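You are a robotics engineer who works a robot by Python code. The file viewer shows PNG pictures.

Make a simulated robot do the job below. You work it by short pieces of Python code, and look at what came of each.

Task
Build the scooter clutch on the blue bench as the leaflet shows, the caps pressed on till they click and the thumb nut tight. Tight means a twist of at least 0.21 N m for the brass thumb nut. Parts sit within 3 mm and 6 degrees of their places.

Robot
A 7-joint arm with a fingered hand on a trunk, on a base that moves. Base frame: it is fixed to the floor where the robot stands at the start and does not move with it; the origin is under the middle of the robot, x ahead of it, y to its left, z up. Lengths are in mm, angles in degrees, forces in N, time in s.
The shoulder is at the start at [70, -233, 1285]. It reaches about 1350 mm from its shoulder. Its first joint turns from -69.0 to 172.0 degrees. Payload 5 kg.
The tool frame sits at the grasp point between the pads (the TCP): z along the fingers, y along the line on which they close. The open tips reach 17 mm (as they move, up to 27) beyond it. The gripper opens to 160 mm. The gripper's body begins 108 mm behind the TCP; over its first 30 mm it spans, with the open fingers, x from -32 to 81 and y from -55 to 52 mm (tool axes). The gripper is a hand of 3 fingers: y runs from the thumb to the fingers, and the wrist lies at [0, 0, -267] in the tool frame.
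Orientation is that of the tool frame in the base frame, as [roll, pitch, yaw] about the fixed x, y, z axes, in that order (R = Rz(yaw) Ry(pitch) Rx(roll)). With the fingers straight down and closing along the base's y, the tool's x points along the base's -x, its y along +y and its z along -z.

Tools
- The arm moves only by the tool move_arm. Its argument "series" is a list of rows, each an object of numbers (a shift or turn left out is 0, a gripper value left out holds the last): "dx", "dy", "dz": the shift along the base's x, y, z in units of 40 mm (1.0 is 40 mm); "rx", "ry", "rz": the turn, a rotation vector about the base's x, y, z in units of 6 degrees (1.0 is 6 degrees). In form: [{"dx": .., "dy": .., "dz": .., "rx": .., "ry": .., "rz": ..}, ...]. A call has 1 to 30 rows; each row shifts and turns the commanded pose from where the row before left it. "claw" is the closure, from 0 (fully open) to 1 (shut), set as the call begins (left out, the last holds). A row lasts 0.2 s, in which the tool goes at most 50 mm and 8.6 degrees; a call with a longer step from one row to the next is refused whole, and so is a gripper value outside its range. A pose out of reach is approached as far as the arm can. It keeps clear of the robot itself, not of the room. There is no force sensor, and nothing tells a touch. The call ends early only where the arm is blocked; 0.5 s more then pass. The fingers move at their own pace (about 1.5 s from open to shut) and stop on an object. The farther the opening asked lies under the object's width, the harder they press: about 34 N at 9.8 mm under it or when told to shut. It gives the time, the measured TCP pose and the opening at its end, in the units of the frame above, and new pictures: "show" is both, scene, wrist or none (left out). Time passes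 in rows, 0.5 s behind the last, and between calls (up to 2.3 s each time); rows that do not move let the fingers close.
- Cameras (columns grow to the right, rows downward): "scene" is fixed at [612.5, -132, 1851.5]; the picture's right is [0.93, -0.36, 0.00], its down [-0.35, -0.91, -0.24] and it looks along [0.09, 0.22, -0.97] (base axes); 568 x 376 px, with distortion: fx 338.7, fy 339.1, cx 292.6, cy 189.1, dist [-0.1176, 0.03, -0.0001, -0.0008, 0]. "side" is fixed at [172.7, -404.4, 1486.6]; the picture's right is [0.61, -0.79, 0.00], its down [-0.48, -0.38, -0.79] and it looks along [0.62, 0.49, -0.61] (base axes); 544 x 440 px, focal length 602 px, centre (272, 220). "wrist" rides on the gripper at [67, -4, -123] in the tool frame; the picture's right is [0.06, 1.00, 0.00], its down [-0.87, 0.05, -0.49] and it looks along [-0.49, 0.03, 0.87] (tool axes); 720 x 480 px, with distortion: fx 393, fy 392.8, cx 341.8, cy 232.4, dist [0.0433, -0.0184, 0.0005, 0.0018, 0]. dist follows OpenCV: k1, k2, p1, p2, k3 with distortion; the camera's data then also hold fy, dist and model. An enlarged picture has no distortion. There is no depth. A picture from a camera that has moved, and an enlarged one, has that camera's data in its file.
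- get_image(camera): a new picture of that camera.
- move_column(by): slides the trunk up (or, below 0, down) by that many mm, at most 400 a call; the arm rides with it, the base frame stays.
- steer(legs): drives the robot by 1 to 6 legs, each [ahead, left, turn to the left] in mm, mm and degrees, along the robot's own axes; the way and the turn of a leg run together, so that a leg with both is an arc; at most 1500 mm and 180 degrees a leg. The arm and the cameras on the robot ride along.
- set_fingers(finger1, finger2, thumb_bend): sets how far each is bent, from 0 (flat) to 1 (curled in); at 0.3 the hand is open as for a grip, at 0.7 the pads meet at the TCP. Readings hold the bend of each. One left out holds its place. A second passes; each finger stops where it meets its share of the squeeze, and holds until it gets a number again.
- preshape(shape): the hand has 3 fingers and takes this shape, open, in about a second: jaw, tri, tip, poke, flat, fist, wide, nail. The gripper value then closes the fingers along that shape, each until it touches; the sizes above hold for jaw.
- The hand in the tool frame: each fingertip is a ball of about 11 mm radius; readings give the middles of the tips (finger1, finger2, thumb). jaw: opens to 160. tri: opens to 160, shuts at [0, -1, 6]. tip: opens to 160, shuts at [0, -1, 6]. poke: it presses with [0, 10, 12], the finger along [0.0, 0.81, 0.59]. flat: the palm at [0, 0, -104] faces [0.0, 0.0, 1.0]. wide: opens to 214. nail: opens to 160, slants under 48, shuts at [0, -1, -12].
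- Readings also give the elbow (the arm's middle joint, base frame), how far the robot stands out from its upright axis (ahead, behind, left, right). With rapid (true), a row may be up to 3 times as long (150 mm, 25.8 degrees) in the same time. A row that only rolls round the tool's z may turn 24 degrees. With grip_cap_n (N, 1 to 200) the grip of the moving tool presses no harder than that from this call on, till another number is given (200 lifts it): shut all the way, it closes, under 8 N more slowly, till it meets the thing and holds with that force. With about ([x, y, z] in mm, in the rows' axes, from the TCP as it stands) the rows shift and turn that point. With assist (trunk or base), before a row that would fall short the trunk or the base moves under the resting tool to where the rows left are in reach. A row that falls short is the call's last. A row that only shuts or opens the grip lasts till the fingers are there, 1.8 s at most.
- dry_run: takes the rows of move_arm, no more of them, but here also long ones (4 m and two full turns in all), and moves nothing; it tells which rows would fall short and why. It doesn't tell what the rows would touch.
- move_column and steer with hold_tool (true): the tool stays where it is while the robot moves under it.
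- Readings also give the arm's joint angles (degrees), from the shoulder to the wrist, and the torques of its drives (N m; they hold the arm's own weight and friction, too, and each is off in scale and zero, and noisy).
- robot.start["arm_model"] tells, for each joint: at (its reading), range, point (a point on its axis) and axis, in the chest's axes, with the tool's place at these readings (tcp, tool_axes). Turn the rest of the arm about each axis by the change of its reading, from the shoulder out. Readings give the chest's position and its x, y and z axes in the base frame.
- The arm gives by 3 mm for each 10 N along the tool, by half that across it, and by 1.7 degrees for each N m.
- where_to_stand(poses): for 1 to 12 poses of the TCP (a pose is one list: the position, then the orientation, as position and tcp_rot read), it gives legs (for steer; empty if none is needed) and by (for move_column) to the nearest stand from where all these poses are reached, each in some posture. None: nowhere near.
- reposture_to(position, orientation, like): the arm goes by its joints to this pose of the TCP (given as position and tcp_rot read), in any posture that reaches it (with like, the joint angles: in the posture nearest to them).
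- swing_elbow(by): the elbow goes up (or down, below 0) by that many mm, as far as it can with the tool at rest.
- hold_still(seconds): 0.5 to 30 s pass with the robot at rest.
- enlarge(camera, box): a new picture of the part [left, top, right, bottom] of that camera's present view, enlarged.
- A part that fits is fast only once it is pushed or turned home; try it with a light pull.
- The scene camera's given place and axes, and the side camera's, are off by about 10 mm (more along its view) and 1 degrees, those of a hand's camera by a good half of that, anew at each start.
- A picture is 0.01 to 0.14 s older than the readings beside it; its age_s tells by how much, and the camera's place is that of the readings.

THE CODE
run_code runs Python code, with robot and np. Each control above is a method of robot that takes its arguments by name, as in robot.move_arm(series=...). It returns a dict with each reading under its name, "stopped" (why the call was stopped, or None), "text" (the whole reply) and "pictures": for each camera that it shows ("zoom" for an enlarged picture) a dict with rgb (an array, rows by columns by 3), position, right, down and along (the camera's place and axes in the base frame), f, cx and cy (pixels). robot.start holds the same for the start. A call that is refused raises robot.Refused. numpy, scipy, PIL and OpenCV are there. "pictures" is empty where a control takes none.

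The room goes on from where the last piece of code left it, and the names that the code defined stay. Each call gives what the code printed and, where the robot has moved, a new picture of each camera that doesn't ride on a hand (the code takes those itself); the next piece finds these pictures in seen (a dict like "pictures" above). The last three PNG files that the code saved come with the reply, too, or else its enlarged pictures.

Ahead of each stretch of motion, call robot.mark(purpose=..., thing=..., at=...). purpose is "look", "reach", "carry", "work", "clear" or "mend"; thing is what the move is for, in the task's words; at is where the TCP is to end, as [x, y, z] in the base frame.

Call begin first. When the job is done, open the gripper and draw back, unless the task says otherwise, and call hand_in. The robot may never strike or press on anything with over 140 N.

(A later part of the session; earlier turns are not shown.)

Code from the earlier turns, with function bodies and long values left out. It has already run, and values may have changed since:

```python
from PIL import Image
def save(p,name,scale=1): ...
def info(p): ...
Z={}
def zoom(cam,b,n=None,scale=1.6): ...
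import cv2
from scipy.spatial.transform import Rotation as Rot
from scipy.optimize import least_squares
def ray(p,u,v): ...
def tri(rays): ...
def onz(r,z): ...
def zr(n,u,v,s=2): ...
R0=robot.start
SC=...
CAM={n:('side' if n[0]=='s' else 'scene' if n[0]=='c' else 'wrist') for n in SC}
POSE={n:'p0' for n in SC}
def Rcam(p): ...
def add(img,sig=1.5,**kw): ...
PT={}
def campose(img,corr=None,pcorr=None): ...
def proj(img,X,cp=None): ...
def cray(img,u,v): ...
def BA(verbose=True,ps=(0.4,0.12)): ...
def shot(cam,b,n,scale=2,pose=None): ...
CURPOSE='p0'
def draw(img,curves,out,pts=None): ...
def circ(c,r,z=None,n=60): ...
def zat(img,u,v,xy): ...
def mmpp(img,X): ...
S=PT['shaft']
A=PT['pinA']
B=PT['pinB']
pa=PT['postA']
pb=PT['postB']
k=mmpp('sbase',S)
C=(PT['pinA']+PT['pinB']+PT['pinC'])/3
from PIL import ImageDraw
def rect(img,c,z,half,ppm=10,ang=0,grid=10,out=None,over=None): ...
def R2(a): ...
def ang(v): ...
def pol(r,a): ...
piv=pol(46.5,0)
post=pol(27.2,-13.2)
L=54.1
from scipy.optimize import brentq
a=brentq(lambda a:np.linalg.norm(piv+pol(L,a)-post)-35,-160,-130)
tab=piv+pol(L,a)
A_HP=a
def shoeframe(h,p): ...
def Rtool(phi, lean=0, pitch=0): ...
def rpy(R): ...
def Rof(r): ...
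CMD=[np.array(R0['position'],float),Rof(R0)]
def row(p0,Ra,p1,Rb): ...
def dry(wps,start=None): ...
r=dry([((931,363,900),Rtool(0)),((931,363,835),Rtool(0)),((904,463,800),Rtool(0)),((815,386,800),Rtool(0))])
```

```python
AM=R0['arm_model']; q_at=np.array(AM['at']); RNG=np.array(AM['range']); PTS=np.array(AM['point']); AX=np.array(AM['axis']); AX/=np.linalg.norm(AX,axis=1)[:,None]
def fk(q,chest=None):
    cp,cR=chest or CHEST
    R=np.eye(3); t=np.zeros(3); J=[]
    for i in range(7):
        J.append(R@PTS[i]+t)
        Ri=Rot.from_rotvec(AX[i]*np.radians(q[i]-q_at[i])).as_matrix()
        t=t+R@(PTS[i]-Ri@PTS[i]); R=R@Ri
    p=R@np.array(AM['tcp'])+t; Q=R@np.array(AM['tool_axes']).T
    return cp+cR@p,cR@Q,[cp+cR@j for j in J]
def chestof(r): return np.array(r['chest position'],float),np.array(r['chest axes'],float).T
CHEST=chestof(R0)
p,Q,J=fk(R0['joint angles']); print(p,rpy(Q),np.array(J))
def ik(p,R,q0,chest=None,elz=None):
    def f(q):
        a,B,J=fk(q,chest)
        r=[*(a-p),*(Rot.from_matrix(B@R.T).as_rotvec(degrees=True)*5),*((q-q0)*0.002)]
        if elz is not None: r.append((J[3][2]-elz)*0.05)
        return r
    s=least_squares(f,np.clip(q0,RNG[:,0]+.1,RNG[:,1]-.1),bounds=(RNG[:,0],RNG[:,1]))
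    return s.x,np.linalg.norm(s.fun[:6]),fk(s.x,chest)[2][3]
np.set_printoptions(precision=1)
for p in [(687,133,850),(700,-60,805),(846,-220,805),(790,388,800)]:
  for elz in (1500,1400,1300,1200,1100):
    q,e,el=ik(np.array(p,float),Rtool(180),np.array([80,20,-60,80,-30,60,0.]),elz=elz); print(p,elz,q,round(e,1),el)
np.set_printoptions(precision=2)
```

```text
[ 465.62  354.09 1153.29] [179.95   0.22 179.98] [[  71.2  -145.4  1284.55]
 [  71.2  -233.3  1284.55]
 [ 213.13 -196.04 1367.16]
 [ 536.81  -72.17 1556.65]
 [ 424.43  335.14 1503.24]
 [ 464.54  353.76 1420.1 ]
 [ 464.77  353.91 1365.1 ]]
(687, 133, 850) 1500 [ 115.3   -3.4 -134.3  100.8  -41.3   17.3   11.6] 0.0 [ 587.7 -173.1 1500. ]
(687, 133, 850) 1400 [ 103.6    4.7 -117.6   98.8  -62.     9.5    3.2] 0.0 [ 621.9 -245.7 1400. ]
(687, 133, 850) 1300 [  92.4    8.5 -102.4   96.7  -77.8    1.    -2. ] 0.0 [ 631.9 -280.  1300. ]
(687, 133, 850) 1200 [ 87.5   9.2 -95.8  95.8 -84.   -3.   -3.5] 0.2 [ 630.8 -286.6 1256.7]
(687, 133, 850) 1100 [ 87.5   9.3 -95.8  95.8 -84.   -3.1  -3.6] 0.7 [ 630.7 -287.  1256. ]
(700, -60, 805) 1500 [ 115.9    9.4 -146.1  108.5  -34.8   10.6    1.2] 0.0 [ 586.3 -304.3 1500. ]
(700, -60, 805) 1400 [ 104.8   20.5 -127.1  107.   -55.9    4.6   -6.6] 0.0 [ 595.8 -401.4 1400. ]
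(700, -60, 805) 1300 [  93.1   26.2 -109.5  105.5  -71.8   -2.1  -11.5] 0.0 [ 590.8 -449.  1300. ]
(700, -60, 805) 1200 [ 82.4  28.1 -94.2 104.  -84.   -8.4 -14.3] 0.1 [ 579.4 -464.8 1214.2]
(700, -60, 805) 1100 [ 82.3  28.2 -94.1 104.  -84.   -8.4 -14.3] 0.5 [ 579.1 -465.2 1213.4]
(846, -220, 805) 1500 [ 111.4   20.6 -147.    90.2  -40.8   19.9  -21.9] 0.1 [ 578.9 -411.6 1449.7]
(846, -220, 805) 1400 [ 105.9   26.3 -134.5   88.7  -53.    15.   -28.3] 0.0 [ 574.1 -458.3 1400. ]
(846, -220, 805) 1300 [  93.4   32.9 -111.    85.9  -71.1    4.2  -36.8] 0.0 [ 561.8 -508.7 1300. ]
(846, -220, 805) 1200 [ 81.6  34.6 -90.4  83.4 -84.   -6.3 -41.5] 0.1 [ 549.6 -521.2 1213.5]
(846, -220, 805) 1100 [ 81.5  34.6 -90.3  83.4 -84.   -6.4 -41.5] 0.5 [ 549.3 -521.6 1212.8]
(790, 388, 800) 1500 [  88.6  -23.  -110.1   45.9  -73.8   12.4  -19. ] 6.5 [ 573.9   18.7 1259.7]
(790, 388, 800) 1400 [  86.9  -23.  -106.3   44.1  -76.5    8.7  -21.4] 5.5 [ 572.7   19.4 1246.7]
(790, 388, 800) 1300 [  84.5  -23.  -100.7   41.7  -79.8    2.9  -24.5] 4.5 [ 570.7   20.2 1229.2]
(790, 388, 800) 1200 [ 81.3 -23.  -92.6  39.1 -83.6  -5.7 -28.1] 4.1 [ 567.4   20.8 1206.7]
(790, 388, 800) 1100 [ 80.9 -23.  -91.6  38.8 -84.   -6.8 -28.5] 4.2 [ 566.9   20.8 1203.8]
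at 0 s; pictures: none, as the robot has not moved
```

```python
for n,c in (('fscene','scene'),('fwrist','wrist'),('fside','side')):
    Z[n]=robot.get_image(camera=c)['pictures'][c]; CAM[n]=c; POSE[n]='p0'; SC[n]=1
def fray(img,u,v):
    p=Z[img]; o,R=campose(img)
    if 'dist' in p:
        K=np.array([[p['f'],0,p['cx']],[0,p['fy'],p['cy']],[0,0,1.]]); x,y=cv2.undistortPoints(np.array([[[u,v]]],float),K,np.array(p['dist'],float))[0,0]
    else: x,y=(u-p['cx'])/p['f'],(v-p['cy'])/p['f']
    d=R@np.array([x,y,1]); return o,d/np.linalg.norm(d)
X,e=tri([cray('cleaf',402,40),fray('fwrist',718/1.5,428/1.5)]); print(X,e)
X2,e=tri([cray('cleaf',405,65),fray('fwrist',730/1.5,460/1.5)]); print(X2,e)
print(onz(fray('fscene',0,128),X[2]),onz(fray('fscene',0,140),X2[2]))
for z in (800,1000,1200): print(z,onz(fray('fscene',376,305),z),onz(fray('fscene',540,370),z))
print('shelf',[onz(fray('fscene',u,v),200) for u,v in ((0,200),(235,140))])
save(Z['fscene'],'f.png',2.2)
```

```text
[714.05 561.85 857.93] [13.08027390169173, 13.08027390169175]
[711.85 542.46 883.57] [10.346889348332372, 10.346889348332398]
[-149.72  653.72  857.93] [-135.35  589.38  883.57]
800 [ 818.18 -313.81  800.  ] [1216.49 -693.6   800.  ]
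1000 [ 779.   -279.03 1000.  ] [1101.18 -586.22 1000.  ]
1200 [ 739.82 -244.25 1200.  ] [ 985.86 -478.85 1200.  ]
shelf [array([-715.19,  750.7 ,  200.  ]), array([583.59, 601.27, 200.  ])]
at 0 s; pictures: f.png
```

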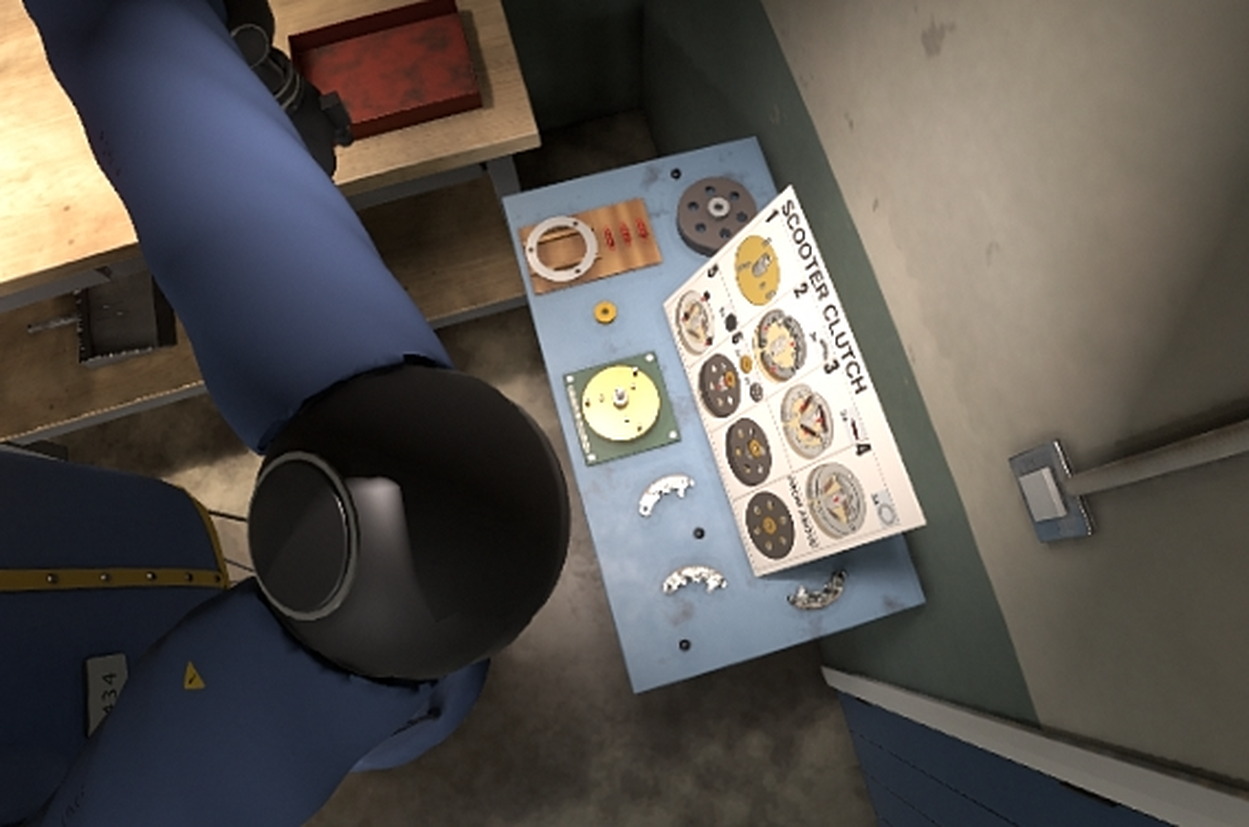

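```python
def totool(X,r): return Rof(r).T@(X-np.array(r['position']))
def toolray(rr,r): return totool(rr[0],r),Rof(r).T@rr[1]
for n,(u,v),x in (('th distal',(103,270),12),('th mid',(55,368),15),('f1 distal',(992,262),27),('f1 mid',(1075,345),29),('f2 distal',(915,387),-3),('f1 tip',(915,278),15),('f2 tip',(866,380),-15),('th tip',(158,280),0)):
    o,d=toolray(fray('fwrist',u/1.5,v/1.5),R0); print(n,o+d*(x-o[0])/d[0])
def segd(a,b,c,d):
    s=np.linspace(0,1,25)[:,None]; P=a+(b-a)*s; Q=c+(d-c)*np.linspace(0,1,60)[:,None]
    return np.min(np.linalg.norm(P[:,None]-Q[None],axis=2))
SIDE=campose('sbase')[0]
keys=[(687,133,850),(700,-125,805),(846,-220,805),(790,388,800),(931,363,835),(904,463,800),(650,-210,800)]
np.set_printoptions(precision=0)
for st in [(100,0,0,0),(100,150,0,0),(100,150,0,-120),(100,100,20,0),(100,100,20,-120),(50,150,20,-120),(50,50,30,-120),(120,180,10,-60)]:
    ch=(np.array([st[0]+6,st[1],1284.+st[3]]),Rot.from_euler('z',st[2],degrees=True).as_matrix())
    print(st)
    for p in keys:
        best=None
        for dz in (50,120,190,260):
            q,e,el=ik(np.array(p,float),Rtool(180),np.array([100,20,-110,80,-50,10,0.]),ch,elz=1284+st[3]+dz)
            m=np.min(np.minimum(q-RNG[:,0],RNG[:,1]-q))-e*3
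            if best is None or m>best[0]: best=(m,q,e,el)
        m,q,e,el=best; J=fk(q,ch)[2]
        print('  ',p,round(m),q,el,'vis',round(min(segd(J[1],J[3],SIDE,np.array(p)),segd(J[3],J[5],SIDE,np.array(p)))))
np.set_printoptions(precision=2)
```

```text
th distal [ 12.   -86.64  -8.24]
th mid [ 15.   -68.16 -49.77]
f1 distal [ 27.    92.63 -10.22]
f1 mid [ 29.    75.13 -49.88]
f2 distal [ -3.    89.58 -10.29]
f1 tip [15.   94.6  10.52]
f2 tip [-15.    94.63  11.88]
th tip [  0.   -89.83  14.3 ]
(100, 0, 0, 0)
   (687, 133, 850) 22 [ 112.    0. -125.  112.  -50.    8.   18.] [ 700. -204. 1474.] vis 38
   (700, -125, 805) 18 [ 106.   29. -129.  122.  -56.   -3.   -3.] [ 665. -476. 1404.] vis 32
   (846, -220, 805) 18 [  98.   38. -118.  103.  -66.    2.  -26.] [ 634. -549. 1334.] vis 5
   (790, 388, 800) 1 [  97.  -22. -120.   68.  -62.   19.    2.] [ 677.    9. 1334.] vis 28
   (931, 363, 835) -12 [  89.  -23. -107.   39.  -78.   13.  -26.] [ 674.   19. 1268.] vis 36
   (904, 463, 800) -147 [ 81. -23. -93.  42. -77.  -6. -26.] [ 667.   21. 1205.] vis 12
   (650, -210, 800) 15 [  99.   43. -121.  129.  -66.  -10.   -9.] [ 599. -595. 1334.] vis 14
(100, 150, 0, 0)
   (687, 133, 850) 21 [ 104.   20. -119.  121.  -63.    0.    7.] [ 696. -247. 1404.] vis 100
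   (700, -125, 805) 17 [ 100.   49. -121.  122.  -67.   -6.  -20.] [ 558. -489. 1334.] vis 59
   (846, -220, 805) 18 [ 100.   49. -120.  101.  -66.    2.  -40.] [ 560. -487. 1334.] vis 53
   (790, 388, 800) 18 [  96.   -5. -115.   86.  -65.    8.    2.] [ 725.    2. 1334.] vis 95
   (931, 363, 835) 16 [  97.   -6. -116.   67.  -68.   16.  -15.] [ 724.   12. 1334.] vis 105
   (904, 463, 800) 5 [  98.  -18. -126.   60.  -59.   25.   -7.] [ 692.  124. 1334.] vis 124
   (650, -210, 800) 17 [ 103.   60. -126.  127.  -66.   -9.  -28.] [ 473. -556. 1334.] vis 40
(100, 150, 0, -120)
   (687, 133, 850) 20 [ 120.   19. -122.  124.  -57.   13.   11.] [ 646. -238. 1424.] vis 59
   (700, -125, 805) 15 [ 121.   46. -132.  127.  -63.    6.  -16.] [ 533. -470. 1354.] vis 30
   (846, -220, 805) 11 [ 111.   50. -121.  104.  -73.    9.  -38.] [ 538. -493. 1284.] vis 7
   (790, 388, 800) 17 [ 112.   -6. -119.   91.  -58.   21.    8.] [ 692.   12. 1354.] vis 61
   (931, 363, 835) 15 [ 112.   -8. -126.   73.  -58.   32.   -6.] [ 689.   30. 1354.] vis 88
   (904, 463, 800) 7 [ 105.  -16. -119.   63.  -66.   28.   -9.] [ 688.  104. 1284.] vis 70
   (650, -210, 800) 11 [ 118.   61. -126.  131.  -73.    2.  -24.] [ 443. -562. 1284.] vis 23
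(100, 100, 20, 0)
   (687, 133, 850) 15 [ 107.   37. -124.  129.  -63.   -3.   17.] [ 779. -235. 1404.] vis 100
   (700, -125, 805) 12 [ 109.   70. -133.  132.  -67.  -11.  -13.] [ 627. -509. 1334.] vis 88
   (846, -220, 805) 13 [ 112.   73. -134.  112.  -67.   -2.  -34.] [ 605. -528. 1334.] vis 69
   (790, 388, 800) 19 [  97.   14. -116.   94.  -65.    5.   10.] [ 799.   -2. 1334.] vis 74
   (931, 363, 835) 17 [ 105.   11. -130.   81.  -55.   20.    1.] [ 786.   12. 1404.] vis 98
   (904, 463, 800) 22 [  97.    4. -122.   70.  -62.   17.   -1.] [ 776.   90. 1334.] vis 82
   (650, -210, 800) 0 [ 123.   83. -147.  136.  -70.  -14.  -22.] [ 520. -588. 1306.] vis 63
(100, 100, 20, -120)
   (687, 133, 850) 12 [ 116.   39. -118.  132.  -69.    9.   19.] [ 749. -265. 1354.] vis 26
   (700, -125, 805) 7 [ 130.   70. -139.  137.  -74.    2.   -8.] [ 597. -521. 1284.] vis 21
   (846, -220, 805) 1 [ 134.   71. -146.  115.  -73.    7.  -31.] [ 581. -534. 1284.] vis 8
   (790, 388, 800) 24 [ 112.   12. -123.   99.  -59.   17.   16.] [ 767.    3. 1354.] vis 27
   (931, 363, 835) 21 [ 112.   13. -126.   83.  -62.   25.   -0.] [ 770.   -9. 1354.] vis 41
   (904, 463, 800) 15 [ 104.    6. -117.   73.  -69.   21.   -2.] [ 771.   71. 1284.] vis 24
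   (650, -210, 800) -27 [ 142.   84. -147.  141.  -84.   -1.  -16.] [ 505. -595. 1206.] vis 13
(50, 150, 20, -120)
   (687, 133, 850) 15 [ 119.   45. -123.  129.  -69.    9.   10.] [ 678. -270. 1354.] vis 47
   (700, -125, 805) 1 [ 116.   78. -120.  129.  -83.    1.  -20.] [ 517. -507. 1214.] vis 21
   (846, -220, 805) 1 [ 114.   77. -119.  105.  -83.    4.  -42.] [ 528. -500. 1214.] vis 30
   (790, 388, 800) 22 [ 112.   16. -125.   98.  -59.   17.   10.] [ 724.    8. 1354.] vis 67
   (931, 363, 835) 18 [ 112.   16. -129.   80.  -61.   27.   -6.] [ 724.   13. 1354.] vis 84
   (904, 463, 800) 15 [ 104.    9. -119.   72.  -69.   21.   -7.] [ 731.   86. 1284.] vis 64
   (650, -210, 800) -86 [ 141.   85. -147.  131.  -84.   -1.  -26.] [ 452. -547. 1200.] vis 29
(50, 50, 30, -120)
   (687, 133, 850) 15 [ 120.   46. -123.  129.  -69.    9.   18.] [ 738. -267. 1354.] vis 17
   (700, -125, 805) 1 [ 123.   80. -127.  134.  -83.    1.   -8.] [ 603. -537. 1214.] vis 15
   (846, -220, 805) 1 [ 134.   82. -139.  113.  -83.    3.  -32.] [ 584. -553. 1214.] vis 35
   (790, 388, 800) 19 [ 113.   19. -128.   95.  -58.   19.   14.] [ 744.    4. 1354.] vis 21
   (931, 363, 835) 15 [ 113.   19. -132.   78.  -60.   28.   -1.] [ 745.   -1. 1354.] vis 42
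   (904, 463, 800) 16 [ 104.   12. -122.   68.  -68.   24.   -4.] [ 742.   80. 1284.] vis 27
   (650, -210, 800) 4 [ 14. 103. -25. 140. -73.   0. -15.] [ 509. -593. 1284.] vis 9
(120, 180, 10, -60)
   (687, 133, 850) 12 [ 106.   37. -113.  132.  -72.    1.   12.] [ 730. -270. 1344.] vis 79
   (700, -125, 805) 8 [ 107.   69. -120.  132.  -76.   -5.  -20.] [ 542. -505. 1274.] vis 40
   (846, -220, 805) 9 [ 106.   69. -119.  109.  -75.    1.  -41.] [ 546. -502. 1274.] vis 27
   (790, 388, 800) 21 [ 104.    9. -117.  101.  -63.    9.   11.] [ 779.    1. 1344.] vis 81
   (931, 363, 835) 17 [ 104.   10. -117.   84.  -67.   16.   -6.] [ 780.  -12. 1344.] vis 86
   (904, 463, 800) 22 [ 104.   -1. -123.   78.  -59.   21.    1.] [ 764.   96. 1344.] vis 96
   (650, -210, 800) 5 [ 128.   80. -142.  135.  -75.   -6.  -29.] [ 436. -560. 1274.] vis 19
at 0 s; pictures: none, as the robot has not moved
```

```python
np.set_printoptions(precision=0)
for st in [(100,180,5,0),(100,180,5,80),(120,180,8,80),(120,180,8,150),(140,160,10,100)]:
    ch=(np.array([st[0]+6,st[1],1284.+st[3]]),Rot.from_euler('z',st[2],degrees=True).as_matrix())
    print(st)
    for p in keys:
        best=None
        for dz in (-20,50,120,190):
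            q,e,el=ik(np.array(p,float),Rtool(180),np.array([100,20,-110,80,-50,10,0.]),ch,elz=1284+st[3]+dz)
            m=np.min(np.minimum(q-RNG[:,0],RNG[:,1]-q))-e*3
            if best is None or m>best[0]: best=(m,q,e,el)
        m,q,e,el=best; J=fk(q,ch)[2]
        print('  ',p,round(m),q,el,'vis',round(min(segd(J[1],J[3],SIDE,np.array(p)),segd(J[3],J[5],SIDE,np.array(p)))))
np.set_printoptions(precision=2)
J=fk(R0['joint angles'])[2]
for p in [(632,198,805),(644,411,812),(628,345,800),(632,524,793)]: print(p,segd(J[1],J[3],SIDE,np.array(p)),segd(J[3],J[5],SIDE,np.array(p)))
print(robot.where_to_stand(poses=[[*map(float,p),*map(float,rpy(Rtool(180)))] for p in keys])['text'])
```

```text
(100, 180, 5, 0)
   (687, 133, 850) 19 [ 106.   29. -121.  125.  -63.   -2.    7.] [ 704. -246. 1404.] vis 119
   (700, -125, 805) 17 [ 103.   59. -124.  124.  -67.   -7.  -23.] [ 543. -483. 1334.] vis 72
   (846, -220, 805) 18 [ 102.   58. -123.  102.  -66.    2.  -42.] [ 550. -477. 1334.] vis 66
   (790, 388, 800) 20 [ 104.   -1. -127.   94.  -52.   12.    9.] [ 735.   38. 1404.] vis 133
   (931, 363, 835) 18 [ 104.   -1. -129.   77.  -54.   22.   -5.] [ 735.   35. 1404.] vis 143
   (904, 463, 800) 15 [  97.   -8. -122.   68.  -62.   18.   -7.] [ 730.  107. 1334.] vis 126
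   (650, -210, 800) 14 [ 109.   70. -133.  128.  -66.   -9.  -32.] [ 451. -544. 1334.] vis 49
(100, 180, 5, 80)
   (687, 133, 850) 22 [  98.   28. -122.  121.  -62.   -8.    4.] [ 718. -240. 1414.] vis 160
   (700, -125, 805) 19 [  89.   59. -117.  120.  -65.  -14.  -27.] [ 549. -481. 1344.] vis 102
   (846, -220, 805) 19 [  89.   58. -114.   98.  -65.   -4.  -46.] [ 556. -475. 1344.] vis 94
   (790, 388, 800) 20 [  89.    3. -116.   88.  -64.    0.    0.] [ 751.    5. 1344.] vis 149
   (931, 363, 835) 19 [  97.   -1. -128.   73.  -55.   18.   -8.] [ 745.   40. 1414.] vis 178
   (904, 463, 800) 15 [  90.   -8. -121.   62.  -62.   14.  -11.] [ 730.  115. 1344.] vis 163
   (650, -210, 800) 20 [  89.   70. -119.  123.  -64.  -16.  -36.] [ 457. -542. 1344.] vis 75
(120, 180, 8, 80)
   (687, 133, 850) 19 [  98.   31. -123.  125.  -62.  -10.    7.] [ 749. -236. 1414.] vis 168
   (700, -125, 805) 19 [  89.   64. -119.  123.  -65.  -16.  -26.] [ 566. -488. 1344.] vis 116
   (846, -220, 805) 18 [  89.   64. -114.  102.  -66.   -6.  -45.] [ 567. -487. 1344.] vis 103
   (790, 388, 800) 20 [  97.    2. -127.   94.  -53.    5.    9.] [ 777.   44. 1414.] vis 169
   (931, 363, 835) 21 [  97.    4. -126.   78.  -56.   14.   -6.] [ 780.   25. 1414.] vis 171
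   (904, 463, 800) 20 [  90.   -3. -119.   68.  -63.   10.   -8.] [ 767.  101. 1344.] vis 156
   (650, -210, 800) 18 [  89.   76. -120.  126.  -64.  -18.  -36.] [ 467. -549. 1344.] vis 88
(120, 180, 8, 150)
   (687, 133, 850) 23 [  90.   31. -122.  120.  -61.  -16.    3.] [ 751. -236. 1414.] vis 204
   (700, -125, 805) 16 [  90.   59. -131.  119.  -53.  -18.  -28.] [ 601. -458. 1414.] vis 177
   (846, -220, 805) 21 [  90.   59. -126.   99.  -55.   -5.  -44.] [ 598. -461. 1414.] vis 168
   (790, 388, 800) 20 [  90.    2. -127.   89.  -53.    1.    5.] [ 778.   45. 1414.] vis 208
   (931, 363, 835) 23 [  90.    4. -124.   73.  -57.    9.  -10.] [ 781.   26. 1414.] vis 205
   (904, 463, 800) 13 [  90.   -9. -134.   66.  -49.   17.   -1.] [ 753.  147. 1414.] vis 213
   (650, -210, 800) 14 [  91.   70. -133.  121.  -52.  -20.  -38.] [ 510. -525. 1414.] vis 152
(140, 160, 10, 100)
   (687, 133, 850) 18 [  98.   29. -127.  126.  -58.  -13.   11.] [ 789. -215. 1434.] vis 183
   (700, -125, 805) 19 [  90.   64. -124.  125.  -62.  -19.  -23.] [ 609. -492. 1364.] vis 145
   (846, -220, 805) 21 [  89.   65. -118.  106.  -63.   -8.  -42.] [ 596. -502. 1364.] vis 127
   (790, 388, 800) 22 [  89.    6. -118.   93.  -62.   -2.    7.] [ 808.   14. 1364.] vis 157
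   (931, 363, 835) 18 [  97.    4. -129.   81.  -53.   13.   -2.] [ 804.   28. 1434.] vis 172
   (904, 463, 800) 20 [  90.   -3. -122.   70.  -60.   10.   -4.] [ 789.  104. 1364.] vis 158
   (650, -210, 800) 16 [  90.   76. -126.  128.  -60.  -21.  -33.] [ 508. -558. 1364.] vis 121
(632, 198, 805) 107.91029426855975 391.284932685195
(644, 411, 812) 72.62374328286066 363.4136314892548
(628, 345, 800) 82.20441736268731 377.2144735847095
(632, 524, 793) 56.846846819065576 357.1339914808826
legs: [[150.0, 225.0, 0.0]]
by: 0.0
at 0 s; pictures: scene, side
```

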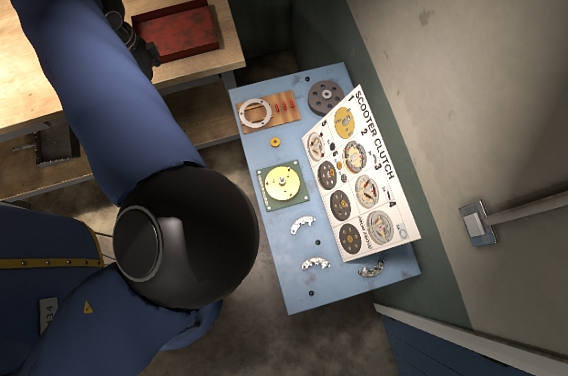

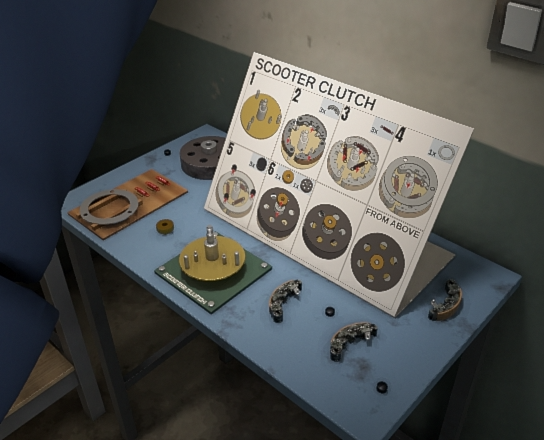

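```python
LAST=R0
def rep(r,full=False):
    global LAST
    LAST=r
    print('t',r['clock'],'pos',r['position'],'rot',r['tcp_rot'],'gap',r['finger_gap'],'stopped',r['stopped'])
    print(' q',r['joint angles'],'tau',r['joint torques']); print(' tips',r['fingertips'],'bend',r['bend'],'elbow',r['elbow'])
    if full: print(r['text'])
robot.mark(purpose='reach',thing='clutch shoe',at=[702,3,900])
r=robot.steer(legs=[[130,170,8]]); rep(r,True)
if not r['stopped']:
    r=robot.move_column(by=100); rep(r,True)
```

```text
t 2.1 pos [534.4, 594.1, 1149.9] rot [-179.9, -0.2, -172.2] gap 160.0 stopped None
 q [120.1, -12.9, -88.6, 99.1, -79.2, 27.9, 115.0] tau [40.53, 15.07, 16.94, -12.12, 0.03, 0.4, 0.01]
 tips [[15.4, 90.0, 5.8], [-14.7, 89.5, 5.6], [0.0, -92.2, 5.4]] bend [0.3, 0.3, 0.3] elbow [657.1, 177.4, 1554.8]
clock: 2.1
position: [534.4, 594.1, 1149.9]
tcp_rot: [-179.9, -0.2, -172.2]
finger_gap: 160.0
shape: jaw
bend: [0.3, 0.3, 0.3]
fingertips: [[15.4, 90.0, 5.8], [-14.7, 89.5, 5.6], [0.0, -92.2, 5.4]]
joint angles: [120.1, -12.9, -88.6, 99.1, -79.2, 27.9, 115.0]
joint torques: [40.53, 15.07, 16.94, -12.12, 0.03, 0.4, 0.01]
elbow: [657.1, 177.4, 1554.8]
trunk travel left (down, up): [-675.0, 265.0]
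robot x, y, heading: [116.6, 179.7, 8.0]
stands out: [639.0, 280.0, 458.0, 315.0]
chest position: [124.7, 179.8, 1285.0]
chest axes: [[0.9908, 0.1352, -0.0044], [-0.1352, 0.9908, -0.0007], [0.0043, 0.0013, 1.0]]
t 3.8 pos [536.1, 592.0, 1250.7] rot [180.0, -0.2, -172.2] gap 160.0 stopped None
 q [120.1, -12.9, -88.7, 99.1, -79.0, 27.9, 115.1] tau [40.2, 14.69, 16.44, -12.41, 0.05, 0.37, 0.05]
 tips [[15.4, 90.0, 5.8], [-14.7, 89.5, 5.6], [0.0, -92.2, 5.4]] bend [0.3, 0.3, 0.3] elbow [660.2, 180.2, 1655.5]
clock: 3.8
position: [536.1, 592.0, 1250.7]
tcp_rot: [180.0, -0.2, -172.2]
finger_gap: 160.0
shape: jaw
bend: [0.3, 0.3, 0.3]
fingertips: [[15.4, 90.0, 5.8], [-14.7, 89.5, 5.6], [0.0, -92.2, 5.4]]
joint angles: [120.1, -12.9, -88.7, 99.1, -79.0, 27.9, 115.1]
joint torques: [40.2, 14.69, 16.44, -12.41, 0.05, 0.37, 0.05]
elbow: [660.2, 180.2, 1655.5]
trunk travel left (down, up): [-775.0, 165.0]
robot x, y, heading: [116.4, 179.3, 7.9]
stands out: [639.0, 280.0, 457.0, 316.0]
chest position: [123.8, 179.5, 1384.2]
chest axes: [[0.9909, 0.1348, -0.0041], [-0.1348, 0.9909, -0.0001], [0.0041, 0.0007, 1.0]]
at 4 s; pictures: scene, side
```

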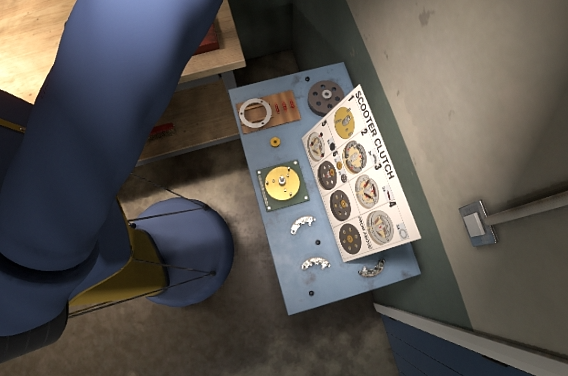

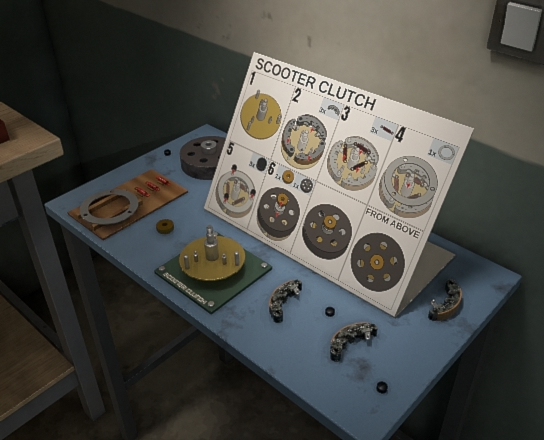

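```python
from scipy.spatial.transform import Slerp
CMD=[np.array(LAST['position'],float),Rof(LAST)]
CHEST=chestof(LAST)
NP=[0]; READ={'p0':R0}
def path(wps,v=42,w=7.5,start=None,ease=True,blend=True):
    p,R=start or CMD
    P=[np.array(p,float)]+[np.array(a,float) for a,b in wps]; Q=[R]+[b for a,b in wps]
    T=[0]
    for i in range(len(wps)):
        T.append(T[-1]+max(np.linalg.norm(P[i+1]-P[i])/v,Rot.from_matrix(Q[i+1]@Q[i].T).magnitude()*57.3/w,1e-3))
    T=np.array(T); sl=Slerp(T,Rot.from_matrix(np.array(Q))); P=np.array(P)
    n=int(np.ceil(T[-1]))
    if ease and n>=2:
        wts=np.array([.5]+[1]*(n-1)+[.6,.25]) 
    else: wts=np.ones(max(n,1))
    ts=np.minimum(np.cumsum(wts)/wts.sum()*T[-1],T[-1])
    return [(np.array([np.interp(t,T,P[:,k]) for k in range(3)]),sl(t).as_matrix()) for t in ts]
def rowsof(poses,start=None):
    p,R=start or CMD; rows=[]
    for q,Q in poses: rows.append(row(p,R,q,Q)); p,R=q,Q
    return rows
def go(wps,claw=None,v=42,w=7.5,cap=None,wait=0,ease=True,quiet=False,**kw):
    global CURPOSE
    poses=path(wps,v,w,ease=ease) if wps else []
    poses+= [poses[-1] if poses else tuple(CMD)]*wait
    k=0
    while k<len(poses):
        ch=poses[k:k+30]; a=dict(series=rowsof(ch),**kw)
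        if claw is not None and k==0: a['claw']=float(claw)
        if cap is not None: a['grip_cap_n']=cap
        r=robot.move_arm(**a); CMD[0],CMD[1]=ch[-1][0].copy(),ch[-1][1].copy(); k+=30
        if r['stopped'] or 'short' in r['text']: print('!!',r['text']); break
    newpose(r,quiet); return r
def newpose(r,quiet=False):
    global CURPOSE,LAST
    NP[0]+=1; CURPOSE='p%d'%NP[0]; READ[CURPOSE]=r; LAST=r
    if not quiet: rep(r)
    print(' ',CURPOSE,'read-cmd',np.array(r['position'])-CMD[0],Rot.from_matrix(Rof(r)@CMD[1].T).as_rotvec(degrees=True))
def wfull(n='wf',s=1.5):
    p=robot.get_image(camera='wrist')['pictures']['wrist']; Z[n]=p; CAM[n]='wrist'; POSE[n]=CURPOSE; SC[n]=1
    im=np.asarray(p['rgb']).astype(np.uint8); Image.fromarray((255*(im/255.)**0.75).astype(np.uint8)).resize((int(720*s),int(480*s)),Image.LANCZOS).save(n+'.png')
wp=[((685,60,985),Rtool(93))]
dry(wp+[((702,3,805),Rtool(93))])
r=go(wp)
shot('wrist',[0,0,720,480],'w1',1.5)
```

```text
every row is in reach
fingertips at the last pose, as now bent (base frame): [[680.0, 93.0, 800.0], [710.0, 94.0, 800.0], [704.0, -88.0, 801.0]]
t 8.3 pos [682.9, 61.0, 985.5] rot [179.8, 0.1, -177.2] gap 160.0 stopped None
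 q [108.7, 41.6, -119.3, 133.8, -68.5, -1.4, 93.2] tau [40.48, -5.93, 14.3, -4.78, 0.11, 0.25, -0.04]
 tips [[15.4, 90.0, 5.8], [-14.7, 89.5, 5.6], [0.0, -92.2, 5.4]] bend [0.3, 0.3, 0.3] elbow [686.7, -330.3, 1507.8]
  p1 read-cmd [-2.1  1.   0.5] [ 0.2  -0.09 -0.2 ]
at 8 s; pictures: scene, side, w1.png
```

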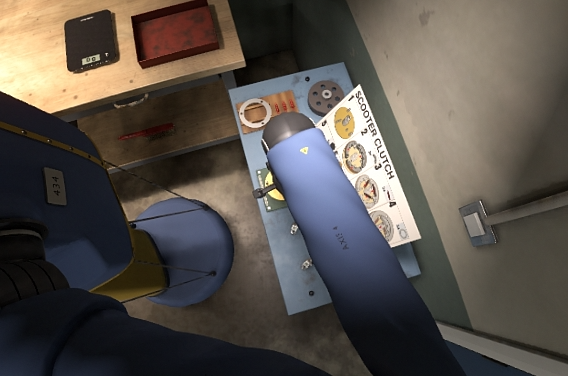

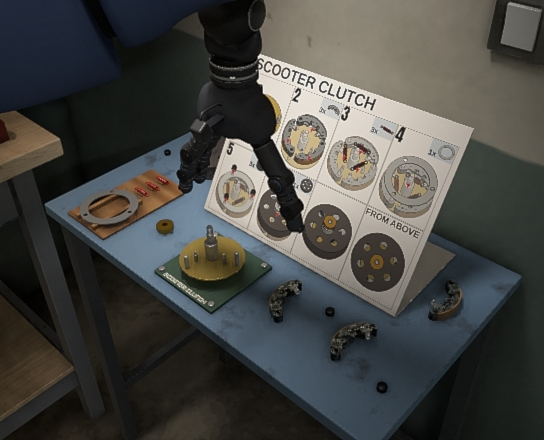

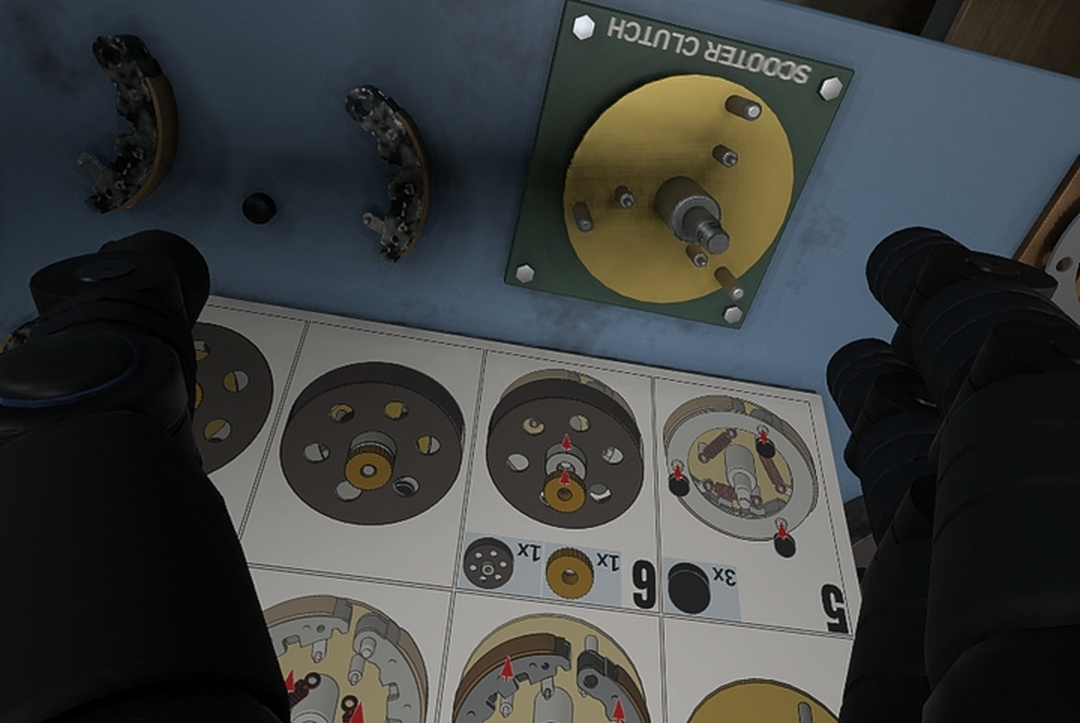

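```python
def save(p,name,scale=1,g=0.7):
    a=np.asarray(p['rgb']).astype(float); im=Image.fromarray((255*(a/255)**g).astype(np.uint8))
    if scale!=1: im=im.resize((int(im.width*scale),int(im.height*scale)),Image.LANCZOS)
    im.save(name); return im.size
shot('wrist',[325,0,595,220],'w1base',1.8)
shot('wrist',[40,10,310,190],'w1shoes',1.8)
shot('side',[165,60,325,250],'s1hand',2)
```

```text
at 8 s; pictures: w1base.png, w1shoes.png, s1hand.png
```

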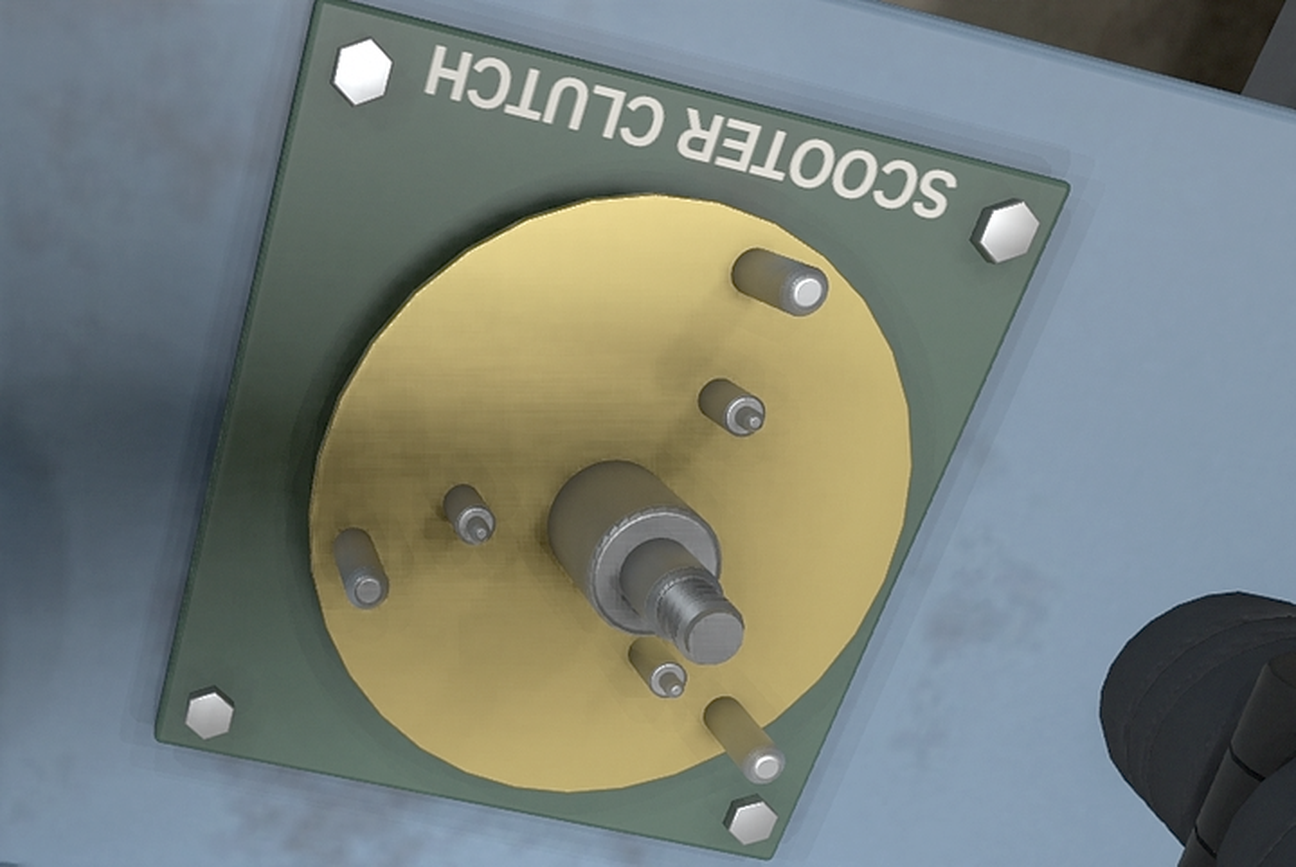

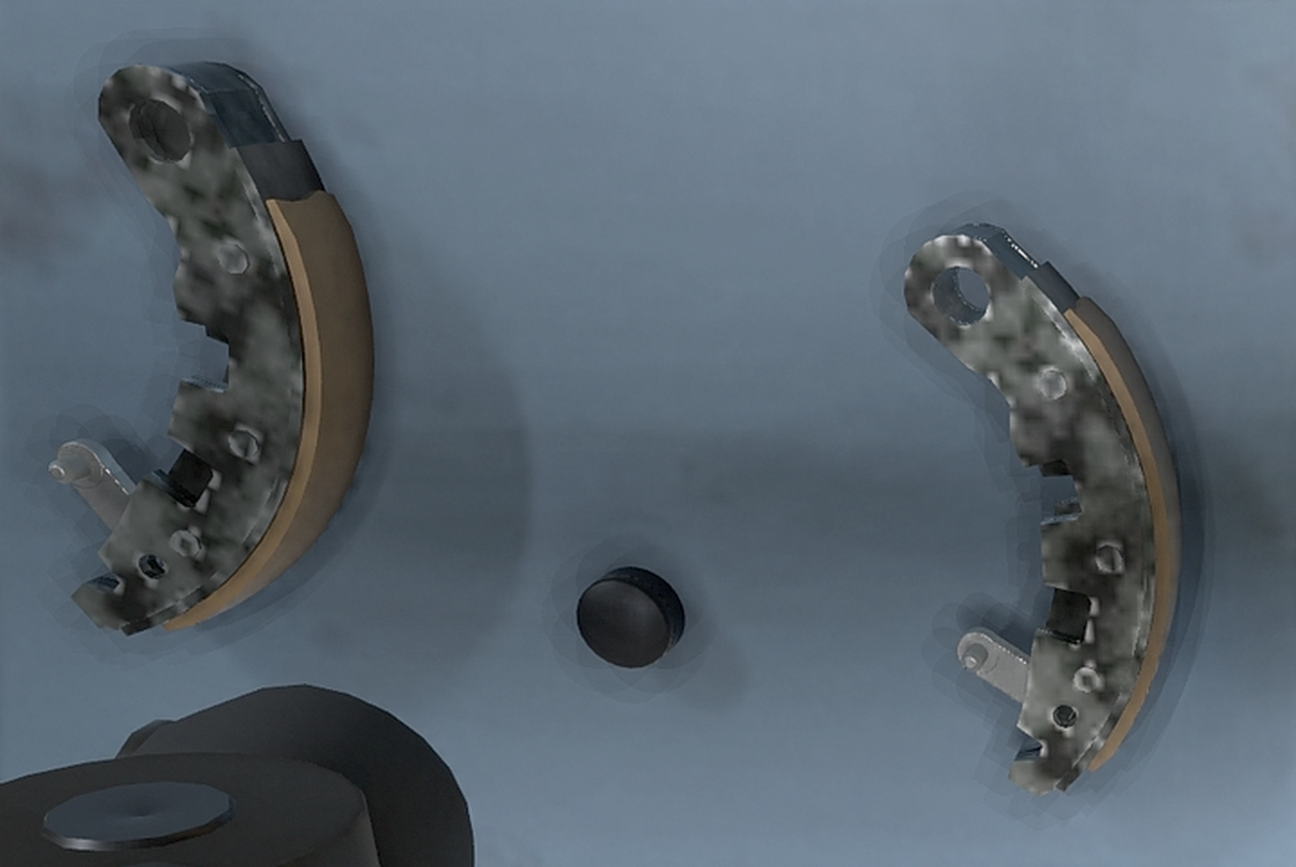

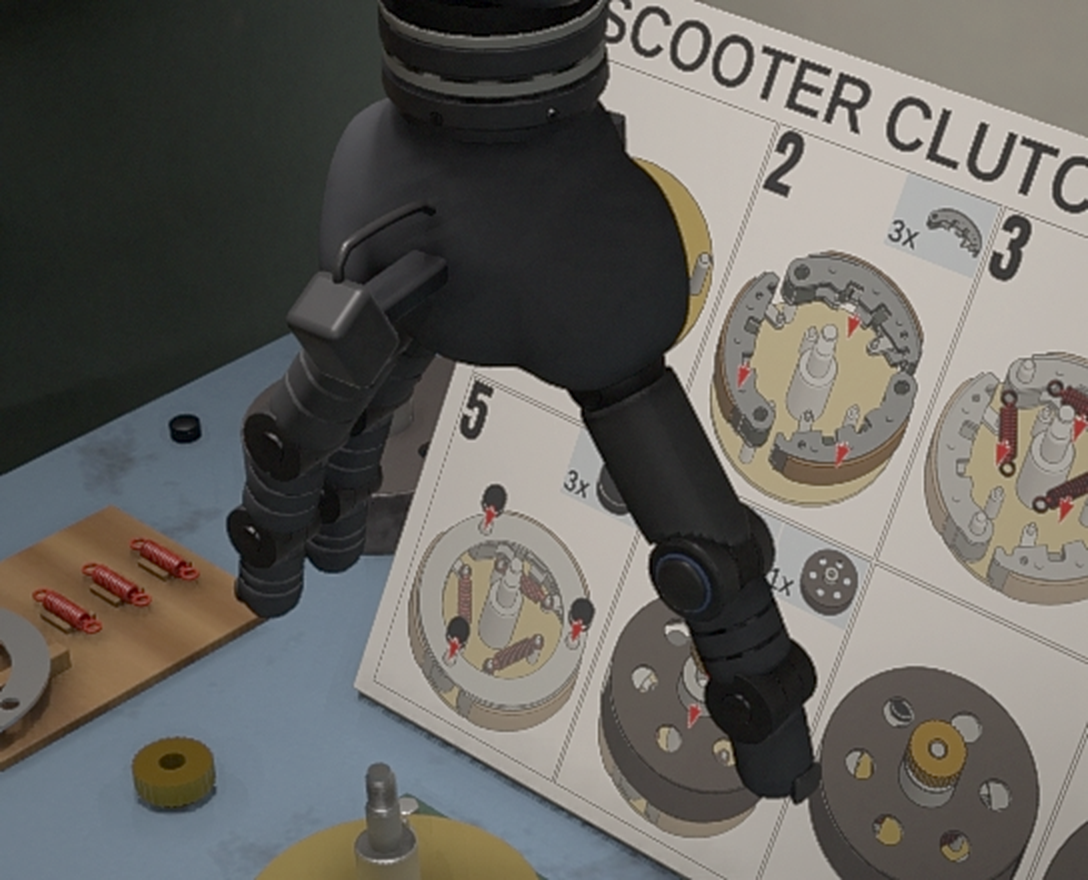

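```python
add('w1base',shaft=(715,638),pinA=(806,291),pinB=(367,590),pinC=(766,767),postA=(754,421),postB=(478,534),postC=(675,690),boltSW=(362,72),boltNW=(1009,231),boltSE=(209,715),boltNE=(751,822))
add('w1shoes',shoe1h=(961,294),shoe1s=(1064,715),shoe1p=(970,662),shoe2h=(160,130),shoe2s=(151,566),shoe2p=(56,470))
add('sshoe2',sig=2,shoe2h=(258,579),shoe2s=(736,233),shoe2p=(749,348))
BA(verbose=['shoe','pin','post','shaft','tab'],ps=(0.9,0.15))
```

```text
side [-8.96  3.74  1.32 -0.29 -0.31  0.53] +- [4.15 3.97 5.57 0.11 0.18 0.14]
scene [-4.6   0.03 12.87  0.46  0.38 -0.38] +- [4.28 3.84 5.63 0.15 0.19 0.2 ]
wrist [-2.53  3.45 -1.82  0.1   0.6  -0.45] +- [3.4  3.58 5.12 0.16 0.17 0.21]
p0 [ 0.11  0.35 -0.12 -0.02  0.04  0.  ]
p1 [ 0.06 -0.49  0.23  0.06 -0.02  0.09]
res sbase boltNE [-3.67  1.23]
pinA [640.74 150.92 856.54] [4.16 3.54 5.07]
pinB [695.34  92.7  856.59] [4.18 3.55 5.07]
pinC [718.58 169.18 856.58] [4.26 3.57 5.07]
postA [661.59 151.14 850.91] [4.18 3.55 5.09]
postB [685.08 110.59 850.96] [4.19 3.56 5.09]
postC [708.29 151.12 850.94] [4.24 3.57 5.09]
shaft [685.11 137.74 894.06] [4.17 3.54 5.02]
shoe1h [664.85 -12.68 815.2 ] [4.15 3.61 5.12]
shoe1p [718.57 -10.72 817.81] [4.21 3.62 5.12]
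shoe1s [726.57   3.87 815.21] [4.23 3.62 5.13]
shoe2h [ 657.18 -122.72  815.14] [4.15 3.72 5.12]
shoe2p [ 705.71 -145.31  817.9 ] [4.19 3.78 5.12]
shoe2s [ 719.72 -135.97  815.24] [4.21 3.77 5.12]
shoe3h [ 880.32 -193.94  815.2 ] [4.53 4.   5.13]
shoe3p [ 826.25 -189.19  817.85] [4.4  3.94 5.12]
shoe3s [ 816.88 -202.65  815.2 ] [4.4  3.95 5.13]
tabNE [1050.42  490.92  797.33] [5.75 4.34 5.44]
tabNW [629.45 526.52 797.32] [4.67 4.1  5.44]
tabSE [ 982.9  -273.65  797.32] [5.12 4.4  5.44]
tabSW [ 564.5  -237.26  797.32] [4.58 4.32 5.44]
at 8 s; pictures: none, as the robot has not moved
```

```python
def sframe(h,s):
    # from pivot hole and small hole
    th=ang(np.asarray(s)[:2]-np.asarray(h)[:2])-(A_HP+13.0); return np.asarray(h)[:2]-R2(th)@piv,th
for i in '123': print(sframe(PT['shoe'+i+'h'],PT['shoe'+i+'s']),shoeframe(PT['shoe'+i+'h'],PT['shoe'+i+'p']))
c,th=sframe(PT['shoe1h'],PT['shoe1s']); g=c+pol(47.8,th-52); print(g,th-52)
r=go([((*g,880),Rtool(th-52)),((*g,850),Rtool(th-52))],claw=0.775,v=35)
shot('wrist',[0,0,720,480],'w2',1.7)
shot('side',[215,170,355,330],'s2',2)
```

```text
(array([703.18, -39.  ]), np.float64(145.52186560545374)) (array([703.22, -38.95]), np.float64(145.6004838074952))
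(array([ 679.4 , -163.57]), np.float64(118.5535484589462)) (array([ 679.41, -163.56]), np.float64(118.55684848398818))
(array([ 845.58, -163.03]), np.float64(-41.66104284458618)) (array([ 845.5 , -163.13]), np.float64(318.5040473600603))
[700.25   8.71] 93.52186560545374
t 10.2 pos [698.2, 8.9, 850.9] rot [179.9, 0.0, -176.6] gap 57.0 stopped None
 q [97.7, 45.5, -125.6, 126.5, -62.2, -13.1, 80.5] tau [40.99, -3.32, 14.29, -1.6, 0.2, 0.21, 0.09]
 tips [[14.3, 32.8, 6.8], [-15.4, 33.1, 7.4], [0.5, -47.6, 4.7]] bend [0.59, 0.59, 0.53] elbow [682.7, -361.8, 1418.9]
  p2 read-cmd [-2.05  0.19  0.9 ] [ 0.1   0.01 -0.12]
at 11 s; pictures: scene, side, w2.png, s2.png
```

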